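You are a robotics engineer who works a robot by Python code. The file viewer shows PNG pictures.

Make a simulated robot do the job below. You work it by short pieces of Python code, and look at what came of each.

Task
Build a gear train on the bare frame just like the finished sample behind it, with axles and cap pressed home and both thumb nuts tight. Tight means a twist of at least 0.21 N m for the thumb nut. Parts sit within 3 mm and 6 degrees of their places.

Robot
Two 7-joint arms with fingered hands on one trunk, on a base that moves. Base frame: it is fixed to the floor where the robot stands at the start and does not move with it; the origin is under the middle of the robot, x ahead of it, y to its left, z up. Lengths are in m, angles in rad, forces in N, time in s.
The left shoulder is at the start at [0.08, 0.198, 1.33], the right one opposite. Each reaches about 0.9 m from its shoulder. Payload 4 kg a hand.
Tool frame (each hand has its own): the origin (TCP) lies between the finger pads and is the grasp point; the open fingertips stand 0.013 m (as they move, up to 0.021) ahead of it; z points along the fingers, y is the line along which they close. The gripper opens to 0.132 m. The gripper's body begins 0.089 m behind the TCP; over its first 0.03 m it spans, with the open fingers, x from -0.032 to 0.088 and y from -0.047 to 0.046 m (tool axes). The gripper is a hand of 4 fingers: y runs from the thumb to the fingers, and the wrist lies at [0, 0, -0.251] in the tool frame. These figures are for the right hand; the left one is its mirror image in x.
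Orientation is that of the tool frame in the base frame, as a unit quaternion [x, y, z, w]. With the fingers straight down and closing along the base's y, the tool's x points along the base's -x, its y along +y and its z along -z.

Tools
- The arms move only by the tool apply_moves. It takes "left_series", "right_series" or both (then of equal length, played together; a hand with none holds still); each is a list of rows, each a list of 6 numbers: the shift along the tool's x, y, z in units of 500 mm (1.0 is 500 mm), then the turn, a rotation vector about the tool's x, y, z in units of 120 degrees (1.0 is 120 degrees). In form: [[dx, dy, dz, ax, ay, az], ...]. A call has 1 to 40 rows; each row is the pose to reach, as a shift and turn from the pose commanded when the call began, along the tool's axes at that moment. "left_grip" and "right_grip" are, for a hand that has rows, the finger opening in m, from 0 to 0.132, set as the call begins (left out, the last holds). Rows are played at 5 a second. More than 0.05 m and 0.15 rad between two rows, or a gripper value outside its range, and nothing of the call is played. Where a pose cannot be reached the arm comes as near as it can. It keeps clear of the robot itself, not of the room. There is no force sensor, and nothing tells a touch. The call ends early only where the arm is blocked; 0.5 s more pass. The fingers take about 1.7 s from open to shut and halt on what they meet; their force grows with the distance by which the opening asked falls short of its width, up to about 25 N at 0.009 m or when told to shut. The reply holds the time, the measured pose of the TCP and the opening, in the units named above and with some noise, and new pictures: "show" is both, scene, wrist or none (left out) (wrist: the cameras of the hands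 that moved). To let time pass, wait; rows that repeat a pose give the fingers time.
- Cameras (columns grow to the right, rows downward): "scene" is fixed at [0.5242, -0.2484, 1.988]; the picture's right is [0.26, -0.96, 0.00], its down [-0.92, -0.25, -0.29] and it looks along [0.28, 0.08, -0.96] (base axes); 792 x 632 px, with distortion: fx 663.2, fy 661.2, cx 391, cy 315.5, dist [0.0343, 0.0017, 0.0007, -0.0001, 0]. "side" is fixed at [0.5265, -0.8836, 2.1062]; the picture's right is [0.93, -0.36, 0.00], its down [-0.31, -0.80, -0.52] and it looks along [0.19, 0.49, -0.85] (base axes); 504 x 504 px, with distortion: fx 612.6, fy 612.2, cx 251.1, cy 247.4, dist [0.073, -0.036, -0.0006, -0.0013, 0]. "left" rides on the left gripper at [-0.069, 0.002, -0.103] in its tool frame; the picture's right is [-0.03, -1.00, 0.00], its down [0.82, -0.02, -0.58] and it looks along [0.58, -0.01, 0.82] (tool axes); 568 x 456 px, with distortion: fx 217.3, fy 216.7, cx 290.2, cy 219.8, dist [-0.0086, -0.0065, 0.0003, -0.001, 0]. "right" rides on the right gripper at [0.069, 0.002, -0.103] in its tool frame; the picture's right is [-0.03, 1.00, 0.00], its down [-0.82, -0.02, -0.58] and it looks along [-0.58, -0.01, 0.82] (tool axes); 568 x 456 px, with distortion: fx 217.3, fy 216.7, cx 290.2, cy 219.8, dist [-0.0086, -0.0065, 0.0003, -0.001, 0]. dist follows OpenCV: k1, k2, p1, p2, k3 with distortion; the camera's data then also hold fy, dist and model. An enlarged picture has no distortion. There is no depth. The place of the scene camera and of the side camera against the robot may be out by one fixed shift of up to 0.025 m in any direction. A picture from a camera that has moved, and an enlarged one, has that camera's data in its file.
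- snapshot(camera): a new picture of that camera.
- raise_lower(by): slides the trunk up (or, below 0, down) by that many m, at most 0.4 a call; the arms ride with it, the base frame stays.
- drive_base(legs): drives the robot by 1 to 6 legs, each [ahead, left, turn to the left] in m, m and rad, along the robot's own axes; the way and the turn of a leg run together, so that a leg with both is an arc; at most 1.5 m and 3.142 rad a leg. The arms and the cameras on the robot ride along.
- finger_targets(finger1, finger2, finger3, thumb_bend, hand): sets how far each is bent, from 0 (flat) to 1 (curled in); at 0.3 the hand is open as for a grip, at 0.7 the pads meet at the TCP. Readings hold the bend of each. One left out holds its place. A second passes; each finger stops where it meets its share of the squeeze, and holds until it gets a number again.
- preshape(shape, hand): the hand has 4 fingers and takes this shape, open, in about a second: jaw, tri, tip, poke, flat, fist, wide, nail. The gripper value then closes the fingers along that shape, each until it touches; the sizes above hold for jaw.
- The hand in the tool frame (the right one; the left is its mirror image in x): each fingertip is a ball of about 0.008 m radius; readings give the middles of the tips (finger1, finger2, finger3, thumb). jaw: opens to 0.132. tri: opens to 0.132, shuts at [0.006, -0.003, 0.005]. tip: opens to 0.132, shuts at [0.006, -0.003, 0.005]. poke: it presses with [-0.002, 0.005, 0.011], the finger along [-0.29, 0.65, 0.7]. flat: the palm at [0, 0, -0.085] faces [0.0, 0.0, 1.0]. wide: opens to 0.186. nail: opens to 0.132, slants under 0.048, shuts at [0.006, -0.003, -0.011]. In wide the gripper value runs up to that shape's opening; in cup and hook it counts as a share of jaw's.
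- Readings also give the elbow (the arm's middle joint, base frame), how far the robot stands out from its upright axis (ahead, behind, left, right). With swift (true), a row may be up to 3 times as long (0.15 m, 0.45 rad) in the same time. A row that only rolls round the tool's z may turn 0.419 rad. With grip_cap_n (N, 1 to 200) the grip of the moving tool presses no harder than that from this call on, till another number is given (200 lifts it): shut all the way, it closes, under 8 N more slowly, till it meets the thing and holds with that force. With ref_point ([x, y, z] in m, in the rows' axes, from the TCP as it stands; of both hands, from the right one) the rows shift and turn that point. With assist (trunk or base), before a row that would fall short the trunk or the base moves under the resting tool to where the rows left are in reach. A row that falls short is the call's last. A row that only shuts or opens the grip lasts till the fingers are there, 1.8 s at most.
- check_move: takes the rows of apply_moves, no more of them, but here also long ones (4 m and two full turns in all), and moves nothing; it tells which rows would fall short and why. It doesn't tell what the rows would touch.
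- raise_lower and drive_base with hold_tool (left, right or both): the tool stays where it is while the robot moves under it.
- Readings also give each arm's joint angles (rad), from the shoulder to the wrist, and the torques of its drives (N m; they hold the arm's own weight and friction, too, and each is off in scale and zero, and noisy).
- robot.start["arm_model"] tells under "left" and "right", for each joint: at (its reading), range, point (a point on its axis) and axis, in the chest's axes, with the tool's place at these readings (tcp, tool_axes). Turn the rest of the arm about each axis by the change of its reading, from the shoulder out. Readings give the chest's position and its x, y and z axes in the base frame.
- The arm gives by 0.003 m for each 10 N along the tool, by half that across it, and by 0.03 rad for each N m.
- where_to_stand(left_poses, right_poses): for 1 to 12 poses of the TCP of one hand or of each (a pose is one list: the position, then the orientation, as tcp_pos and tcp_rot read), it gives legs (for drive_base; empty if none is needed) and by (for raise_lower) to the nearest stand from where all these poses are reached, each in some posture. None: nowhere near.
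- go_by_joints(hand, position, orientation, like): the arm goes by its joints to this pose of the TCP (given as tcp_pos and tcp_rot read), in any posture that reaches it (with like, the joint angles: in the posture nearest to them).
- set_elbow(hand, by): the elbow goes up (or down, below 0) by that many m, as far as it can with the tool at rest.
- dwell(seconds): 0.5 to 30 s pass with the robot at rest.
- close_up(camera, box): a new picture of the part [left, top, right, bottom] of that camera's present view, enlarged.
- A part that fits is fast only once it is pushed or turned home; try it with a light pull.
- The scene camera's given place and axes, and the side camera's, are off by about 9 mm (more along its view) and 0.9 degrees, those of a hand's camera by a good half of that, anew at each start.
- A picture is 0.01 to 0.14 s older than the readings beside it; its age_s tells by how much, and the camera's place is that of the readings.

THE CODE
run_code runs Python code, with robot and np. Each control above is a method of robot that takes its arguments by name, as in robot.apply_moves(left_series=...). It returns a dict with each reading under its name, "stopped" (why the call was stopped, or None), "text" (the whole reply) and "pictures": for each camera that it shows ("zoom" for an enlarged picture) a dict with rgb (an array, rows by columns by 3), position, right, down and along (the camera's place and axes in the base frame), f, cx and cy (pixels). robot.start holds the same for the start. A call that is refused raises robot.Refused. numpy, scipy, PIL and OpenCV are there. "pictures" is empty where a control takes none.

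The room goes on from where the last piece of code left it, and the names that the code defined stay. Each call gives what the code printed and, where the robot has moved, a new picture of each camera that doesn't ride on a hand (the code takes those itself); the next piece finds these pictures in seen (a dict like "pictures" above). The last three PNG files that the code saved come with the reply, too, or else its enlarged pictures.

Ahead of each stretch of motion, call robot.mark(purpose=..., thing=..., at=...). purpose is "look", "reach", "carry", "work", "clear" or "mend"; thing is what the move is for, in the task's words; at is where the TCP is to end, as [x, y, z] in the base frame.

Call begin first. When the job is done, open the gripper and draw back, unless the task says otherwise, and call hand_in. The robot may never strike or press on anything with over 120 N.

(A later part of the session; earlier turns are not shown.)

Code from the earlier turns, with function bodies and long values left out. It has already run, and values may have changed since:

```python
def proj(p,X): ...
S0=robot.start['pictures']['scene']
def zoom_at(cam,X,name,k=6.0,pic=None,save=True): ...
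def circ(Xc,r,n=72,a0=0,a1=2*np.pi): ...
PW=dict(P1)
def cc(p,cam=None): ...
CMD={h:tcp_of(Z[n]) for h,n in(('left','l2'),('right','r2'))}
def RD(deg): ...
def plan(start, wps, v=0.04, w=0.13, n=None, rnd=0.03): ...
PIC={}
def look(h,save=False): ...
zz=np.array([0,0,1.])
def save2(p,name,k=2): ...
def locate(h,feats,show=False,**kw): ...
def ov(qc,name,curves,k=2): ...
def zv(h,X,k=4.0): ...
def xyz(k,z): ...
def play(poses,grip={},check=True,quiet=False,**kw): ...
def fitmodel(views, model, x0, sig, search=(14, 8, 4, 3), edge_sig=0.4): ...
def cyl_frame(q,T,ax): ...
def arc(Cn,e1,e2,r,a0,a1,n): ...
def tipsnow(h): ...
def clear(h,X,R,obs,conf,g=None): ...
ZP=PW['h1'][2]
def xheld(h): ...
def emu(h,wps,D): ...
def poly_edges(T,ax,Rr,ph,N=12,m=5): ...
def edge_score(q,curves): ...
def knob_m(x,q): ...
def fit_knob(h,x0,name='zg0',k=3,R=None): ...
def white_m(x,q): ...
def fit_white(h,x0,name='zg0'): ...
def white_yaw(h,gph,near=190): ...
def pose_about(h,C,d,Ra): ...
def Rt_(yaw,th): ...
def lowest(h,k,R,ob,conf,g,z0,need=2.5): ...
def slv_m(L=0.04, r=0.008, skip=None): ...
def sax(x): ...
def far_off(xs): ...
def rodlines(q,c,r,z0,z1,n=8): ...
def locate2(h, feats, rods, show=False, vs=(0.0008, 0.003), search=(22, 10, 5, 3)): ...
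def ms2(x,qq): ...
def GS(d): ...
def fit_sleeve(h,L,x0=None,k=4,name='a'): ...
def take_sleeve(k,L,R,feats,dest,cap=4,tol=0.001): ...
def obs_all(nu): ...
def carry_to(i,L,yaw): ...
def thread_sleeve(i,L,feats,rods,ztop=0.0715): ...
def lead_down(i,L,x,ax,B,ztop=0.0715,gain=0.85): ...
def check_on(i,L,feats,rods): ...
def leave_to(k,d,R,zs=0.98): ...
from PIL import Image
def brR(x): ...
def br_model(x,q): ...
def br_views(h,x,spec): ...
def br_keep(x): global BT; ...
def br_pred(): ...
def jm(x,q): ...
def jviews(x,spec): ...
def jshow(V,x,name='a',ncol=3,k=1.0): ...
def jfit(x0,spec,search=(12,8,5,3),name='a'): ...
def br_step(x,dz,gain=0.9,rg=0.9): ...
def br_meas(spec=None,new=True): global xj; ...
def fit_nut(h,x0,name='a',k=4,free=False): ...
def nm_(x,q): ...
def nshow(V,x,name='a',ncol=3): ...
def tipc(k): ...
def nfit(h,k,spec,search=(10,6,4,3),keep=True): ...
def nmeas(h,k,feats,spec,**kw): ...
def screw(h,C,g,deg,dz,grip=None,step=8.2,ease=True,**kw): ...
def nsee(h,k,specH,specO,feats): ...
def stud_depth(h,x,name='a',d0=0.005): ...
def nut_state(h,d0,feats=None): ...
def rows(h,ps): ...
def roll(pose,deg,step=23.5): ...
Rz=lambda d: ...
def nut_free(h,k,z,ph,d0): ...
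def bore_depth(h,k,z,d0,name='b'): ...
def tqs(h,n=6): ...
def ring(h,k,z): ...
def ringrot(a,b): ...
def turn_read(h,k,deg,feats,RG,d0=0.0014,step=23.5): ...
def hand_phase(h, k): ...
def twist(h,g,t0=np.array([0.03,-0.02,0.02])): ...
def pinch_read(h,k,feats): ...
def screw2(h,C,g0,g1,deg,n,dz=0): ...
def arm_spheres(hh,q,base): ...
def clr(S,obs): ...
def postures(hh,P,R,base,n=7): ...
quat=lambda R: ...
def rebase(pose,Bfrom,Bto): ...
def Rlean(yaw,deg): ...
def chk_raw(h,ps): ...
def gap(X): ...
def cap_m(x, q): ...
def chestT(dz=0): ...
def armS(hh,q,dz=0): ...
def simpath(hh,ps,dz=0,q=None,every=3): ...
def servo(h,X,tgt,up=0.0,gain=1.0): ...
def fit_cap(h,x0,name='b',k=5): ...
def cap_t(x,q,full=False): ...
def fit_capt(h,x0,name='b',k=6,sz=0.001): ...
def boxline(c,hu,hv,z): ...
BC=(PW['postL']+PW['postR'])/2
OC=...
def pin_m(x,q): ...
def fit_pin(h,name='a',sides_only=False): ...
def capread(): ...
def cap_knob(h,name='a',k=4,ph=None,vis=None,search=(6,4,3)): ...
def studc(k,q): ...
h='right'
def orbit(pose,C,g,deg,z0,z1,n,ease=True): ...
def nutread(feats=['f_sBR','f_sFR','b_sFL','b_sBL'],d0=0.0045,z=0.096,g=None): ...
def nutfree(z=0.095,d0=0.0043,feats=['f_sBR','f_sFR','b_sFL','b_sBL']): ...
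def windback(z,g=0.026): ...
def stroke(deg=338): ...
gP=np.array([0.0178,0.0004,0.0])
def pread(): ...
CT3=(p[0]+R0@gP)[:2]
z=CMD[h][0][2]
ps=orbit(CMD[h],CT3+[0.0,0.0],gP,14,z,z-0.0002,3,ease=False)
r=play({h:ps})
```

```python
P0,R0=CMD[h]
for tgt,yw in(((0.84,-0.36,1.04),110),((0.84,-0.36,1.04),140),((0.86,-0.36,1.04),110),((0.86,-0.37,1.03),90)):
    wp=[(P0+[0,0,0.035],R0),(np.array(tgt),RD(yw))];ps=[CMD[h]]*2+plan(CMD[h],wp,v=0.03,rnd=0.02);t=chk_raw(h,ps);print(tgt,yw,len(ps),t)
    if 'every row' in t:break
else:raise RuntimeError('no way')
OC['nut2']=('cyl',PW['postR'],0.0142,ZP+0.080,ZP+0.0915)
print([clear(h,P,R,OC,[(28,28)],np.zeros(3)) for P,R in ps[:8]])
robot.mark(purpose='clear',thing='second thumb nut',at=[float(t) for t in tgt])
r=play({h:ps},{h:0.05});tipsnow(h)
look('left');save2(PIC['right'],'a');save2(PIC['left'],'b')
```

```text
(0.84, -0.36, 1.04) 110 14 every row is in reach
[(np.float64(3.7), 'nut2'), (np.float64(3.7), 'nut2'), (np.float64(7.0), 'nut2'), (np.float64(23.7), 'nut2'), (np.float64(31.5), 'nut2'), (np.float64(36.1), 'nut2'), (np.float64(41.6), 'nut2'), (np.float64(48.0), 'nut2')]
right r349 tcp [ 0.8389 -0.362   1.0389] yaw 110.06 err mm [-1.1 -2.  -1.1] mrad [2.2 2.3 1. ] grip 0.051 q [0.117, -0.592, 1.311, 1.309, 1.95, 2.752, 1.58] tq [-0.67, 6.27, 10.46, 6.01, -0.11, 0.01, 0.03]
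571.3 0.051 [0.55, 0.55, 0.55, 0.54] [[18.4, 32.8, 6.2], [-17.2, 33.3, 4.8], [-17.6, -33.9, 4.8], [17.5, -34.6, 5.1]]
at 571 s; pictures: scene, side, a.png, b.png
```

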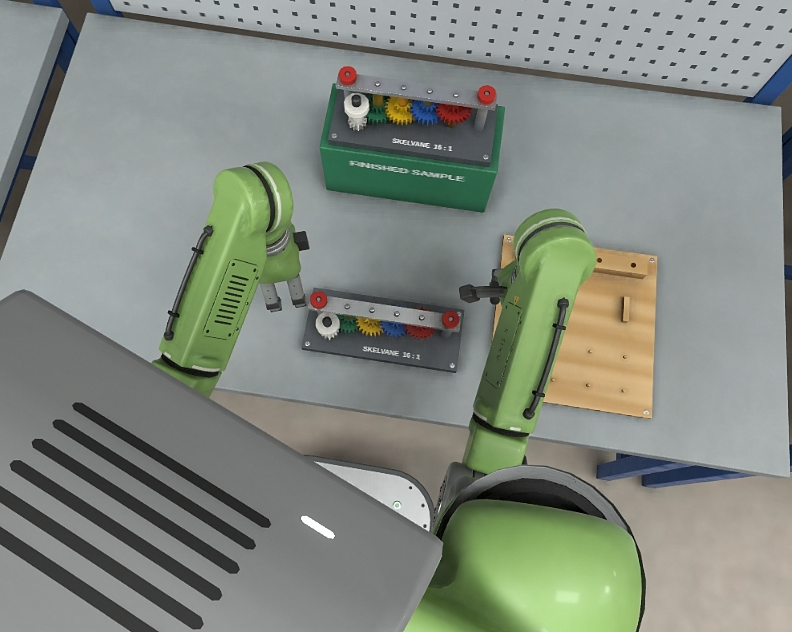

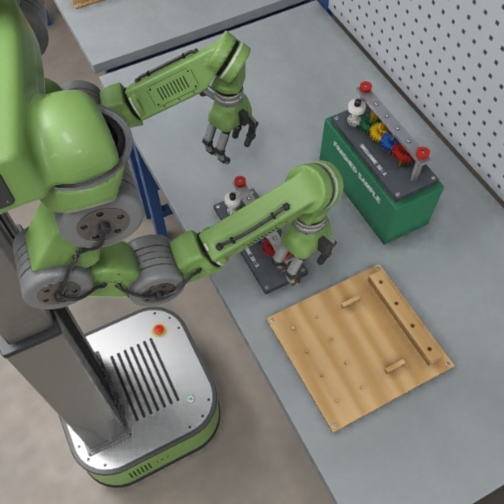

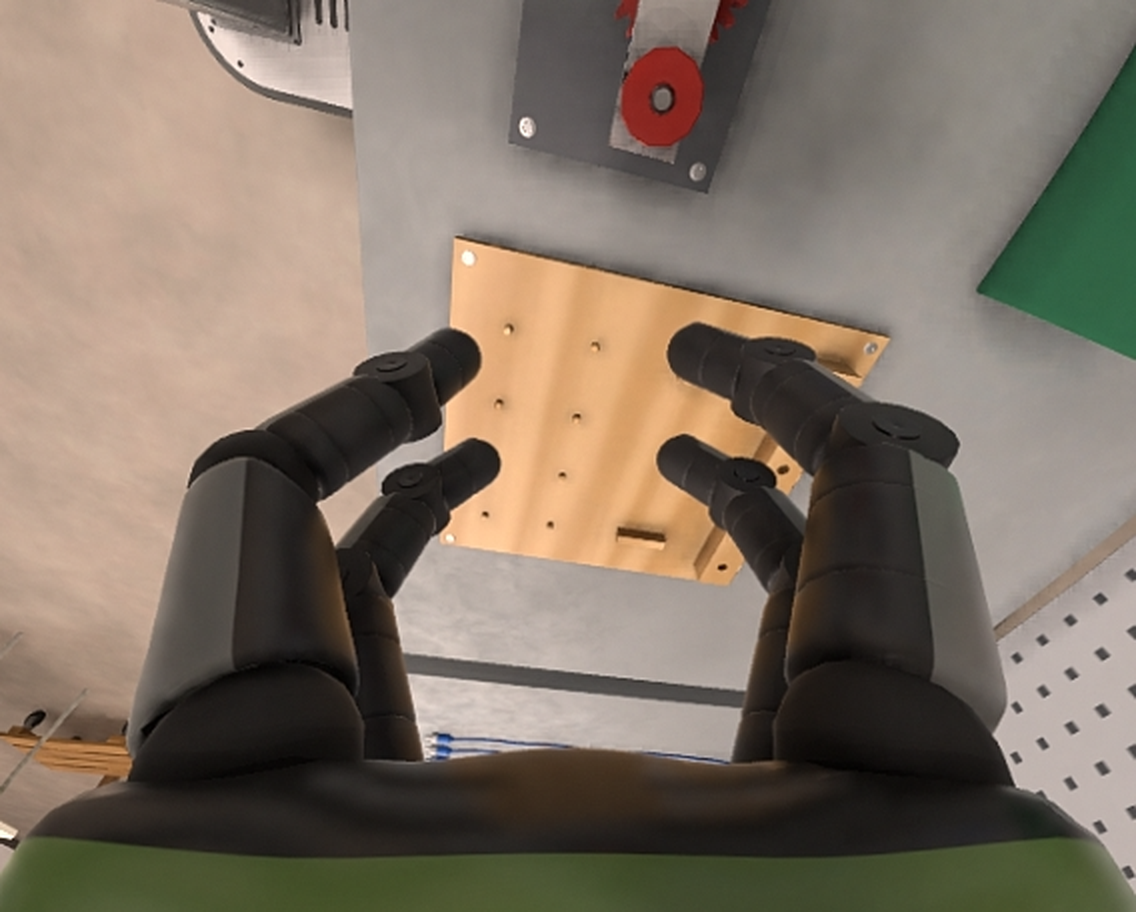

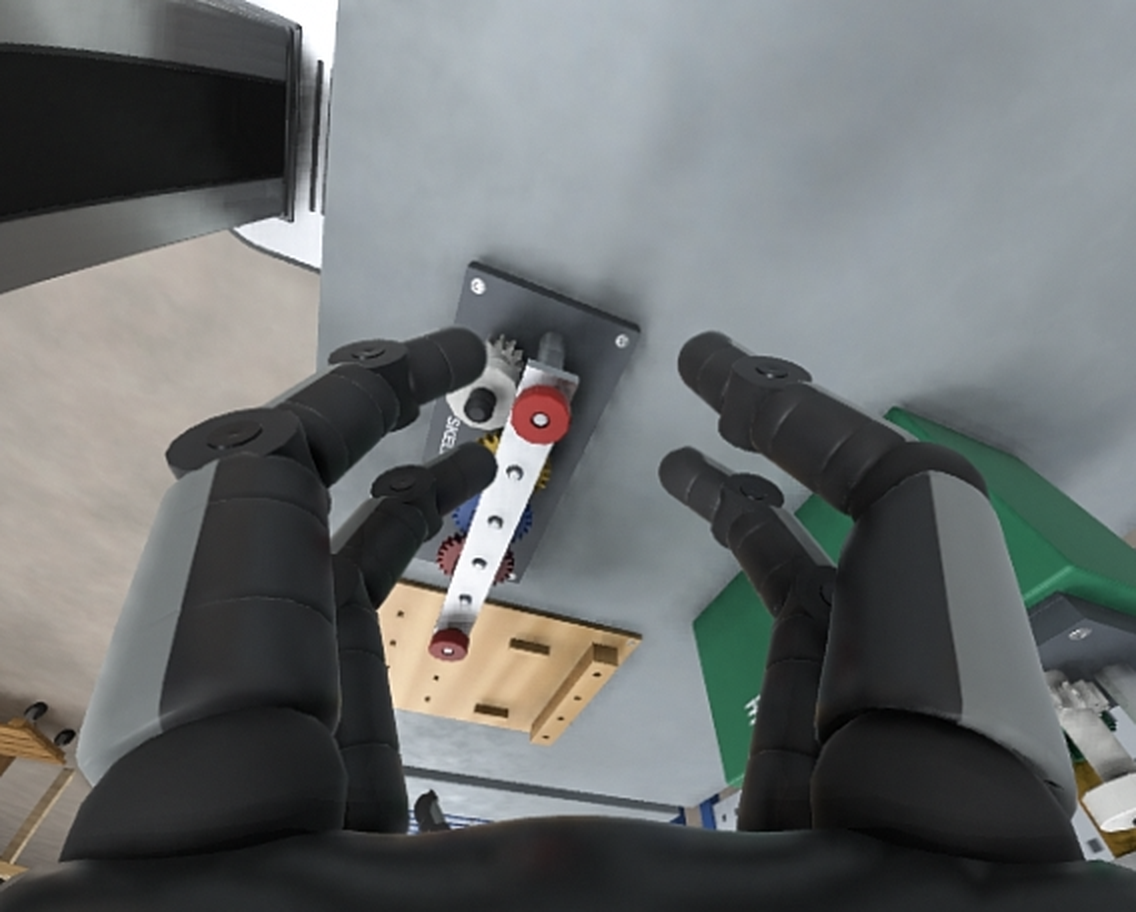

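```python
qa=zoom_at('scene',np.r_[BC[:2],ZP+0.04],'a',k=4.2,pic=cc(S0),save=False);qb=zoom_at('scene',np.array([1.146,-0.134,1.06]),'b',k=3.8,pic=cc(S0),save=False)
A=Image.fromarray(qa['rgb']).resize((1188,948),Image.LANCZOS);B=Image.fromarray(qb['rgb']).resize((1188,948),Image.LANCZOS);A.save('a.png');B.save('b.png')
locate('right',['f_sBR','f_sFR','b_sFL','b_sBL']);x,y=None,None
q=zv('right',xyz('postR',ZP+0.0912),4)
xx=fit_nut('right',np.r_[xyz('postR',ZP+0.0912),0,0,np.radians(4),0.0141],name='tmp_ov',k=3.5);print('right nut top',(xx[2]-ZP)*1000)
locate('left',['f_sFL','f_sBL']);q=zv('left',xyz('pin',ZP+0.07)+[0.012,0.005,0],4)
ov(q,'c',[np.vstack(cap_t(np.r_[0.7893,-0.0831,ZP+0.078,0,0],q)),circ(xyz('postL',ZP+0.0912),0.0141,60)])
```

```text
{'f_sBR': (1.5, -1.3), 'f_sFR': (1.6, -1.3), 'b_sBL': (1.2, -1.3)}
pnp r349 3 [-1.16 -0.72 -1.2   1.7   0.3  -0.1 ] res 0.6
true [ 0.8374 -0.3609  1.0393] yaw 110.07 tilt [-2.7  3.8]
nut [ 0.8406 -0.2767  0.9588] tilt [-0.  -0.4] corner 4.5 0.05 tool [77.67 31.95 80.87]
right nut top 90.48505108260052
{'f_sFL': (-0.4, -2.2), 'f_sBL': (-0.1, -2.3)}
pnp l350 2 [ 0.56 -0.85 -0.01  3.31  2.39 -0.01] res 0.2
true [ 0.8146 -0.0161  1.0291] yaw 296.19 tilt [-3.9 -1.3]
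at 571 s; pictures: b.png, tmp_ov.png, c.png
```

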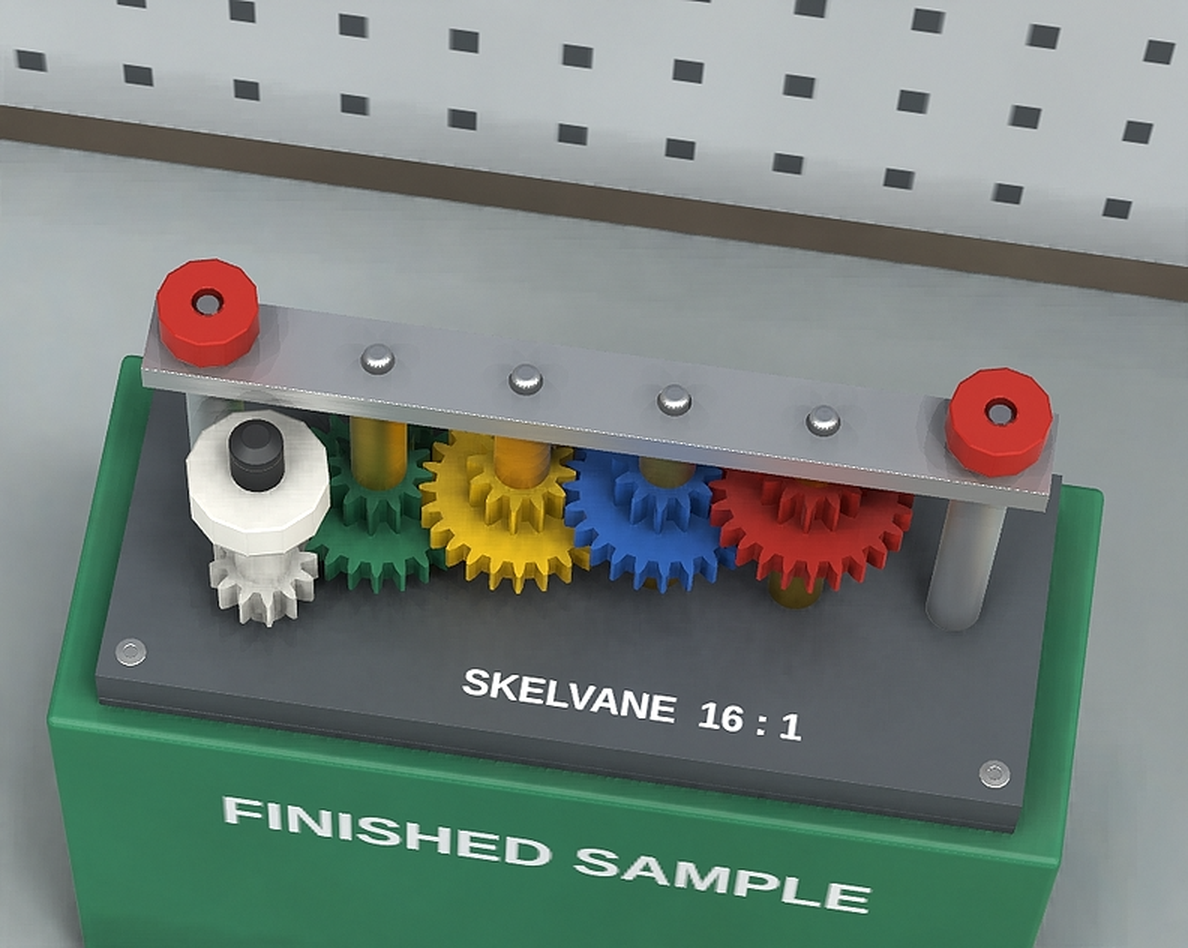

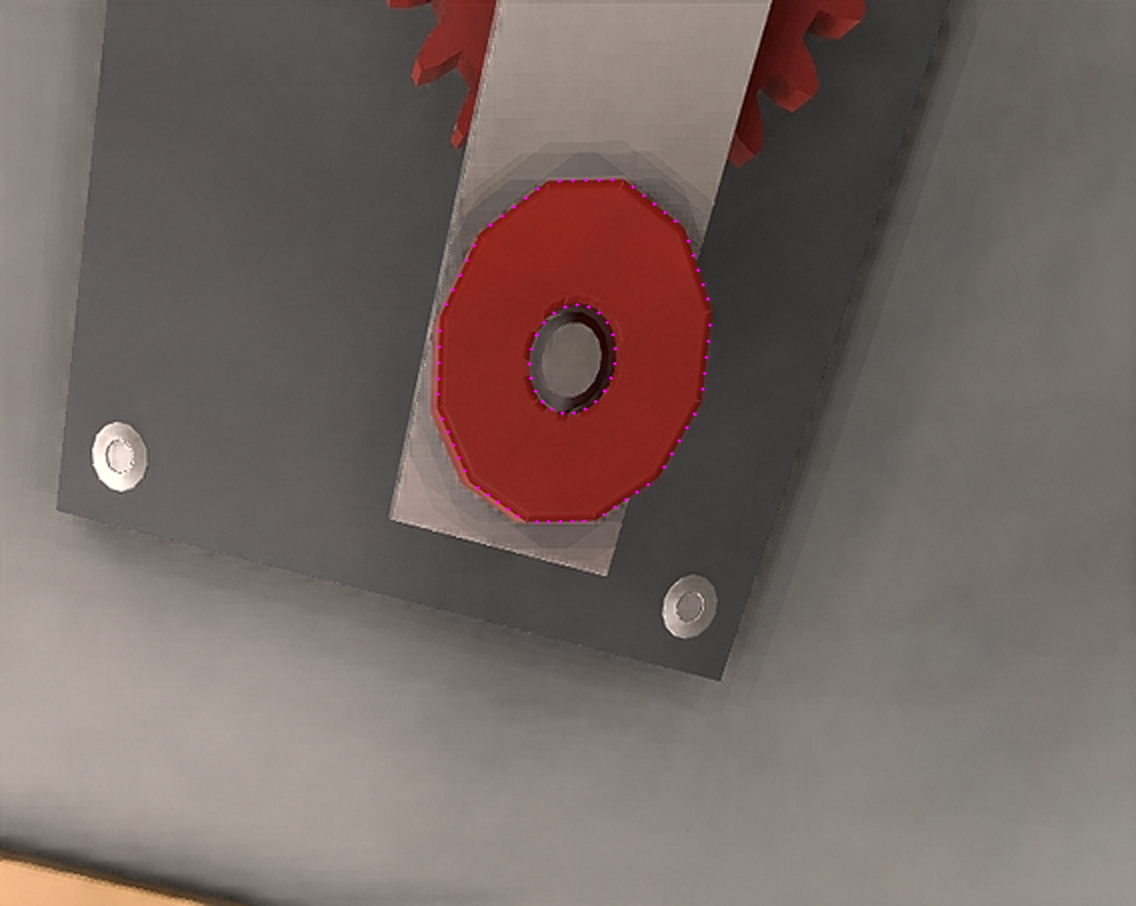

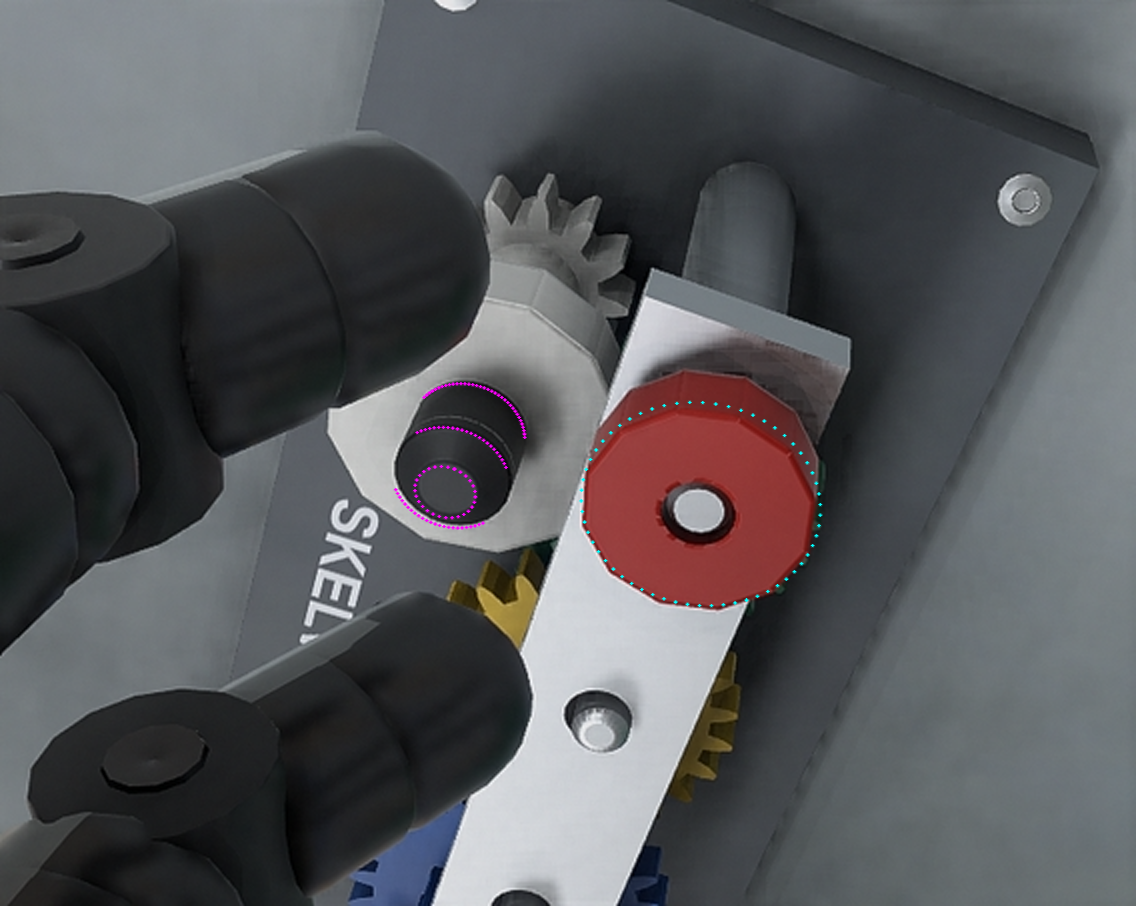

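```python
def capgap(C0,name):
    q=zv('scene',C0,6);e1,e2,_=cyl_frame(q,C0,zz);best=None
    for p in np.radians(np.arange(0,30,6)):
        def m(x,q):
            E=poly_edges(x[:3],zz,0.0199,x[3],m=7);T=x[:3]+x[4]*zz
            return [c for c,c0 in zip(E,poly_edges(C0,zz,0.0199,p,m=7)) if (c0.mean(0)-C0)@e1>-0.008]+[arc(T,e1,e2,0.0075,-1.2,1.2,24),arc(T+0.0151*zz,e1,e2,0.0038,0,2*np.pi,20),arc(T+0.0117*zz,e1,e2,0.0075,np.pi-1.4,np.pi+1.4,24)]
        x,e=fitmodel([q],m,np.r_[C0,p,0.0008],np.array([0.002,0.002,0.0003,0.15,0.003]),search=(8,5,3,2))
        if best is None or e<best[1]:best=(x,e,m(x,q))
    x,e,c=best;ov(q,'tmp_ov',[np.vstack(c)],k=3);u=(proj(q,x[:3])[0]*3).astype(int);im=Image.open('tmp_ov.png').crop((u[0]-330,u[1]-330,u[0]+330,u[1]+330));print(name,x[:3].round(4),'cap rim over knob %.2f res %.2f'%(x[4]*1000,e));return im
i1=capgap(np.r_[0.7895,-0.083,ZP+0.062],'build');i2=capgap(np.r_[1.1059,-0.0479,1.081],'sample')
W=Image.new('RGB',(1320,660));W.paste(i1,(0,0));W.paste(i2,(660,0));W.save('b.png')
A.save('a.png')
s=robot.snapshot(camera='scene')['pictures']['scene'];Image.fromarray(np.hstack([S0['rgb'],s['rgb']])).save('c.png')
```

```text
build [ 0.7895 -0.0827  0.9303] cap rim over knob 0.14 res 0.23
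sample [ 1.1066 -0.0474  1.081 ] cap rim over knob 1.29 res 0.23
at 571 s; pictures: b.png, a.png, c.png
```

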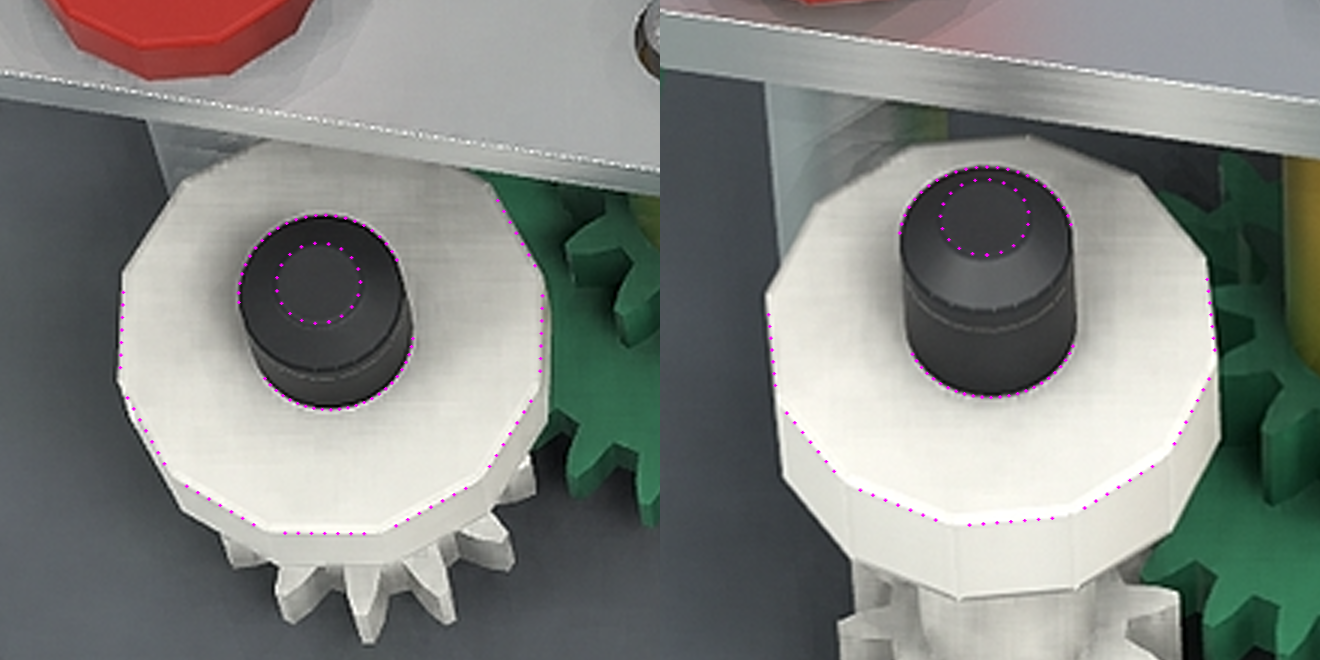

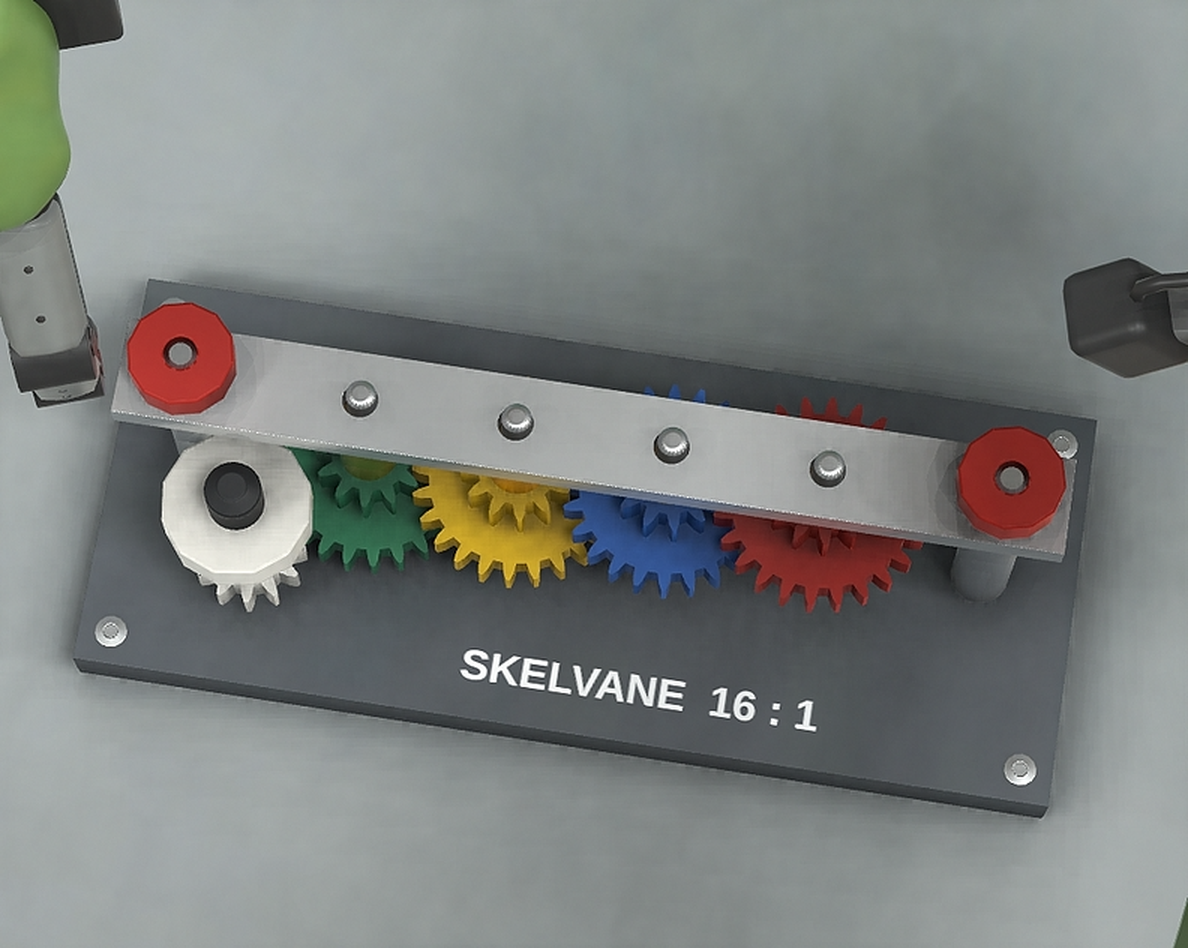

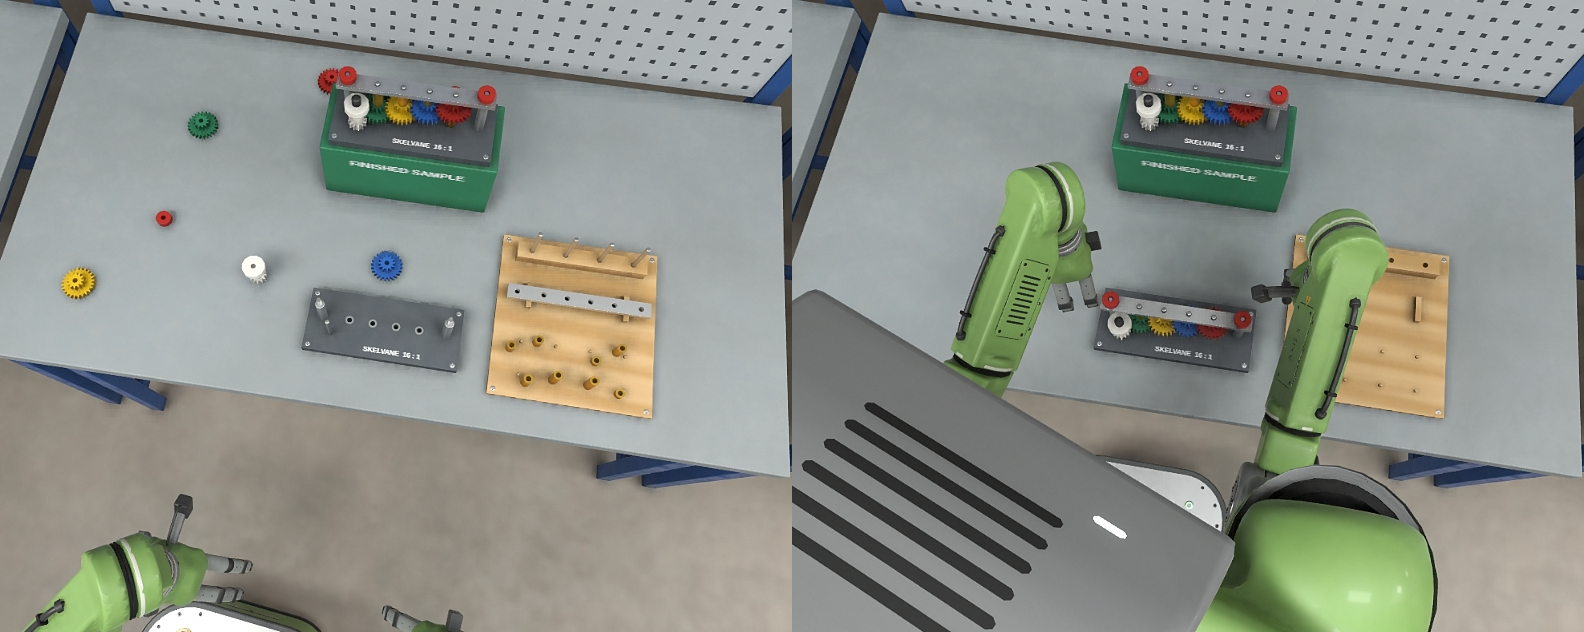

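Request:
hand_in()

```text
Handed in.
```

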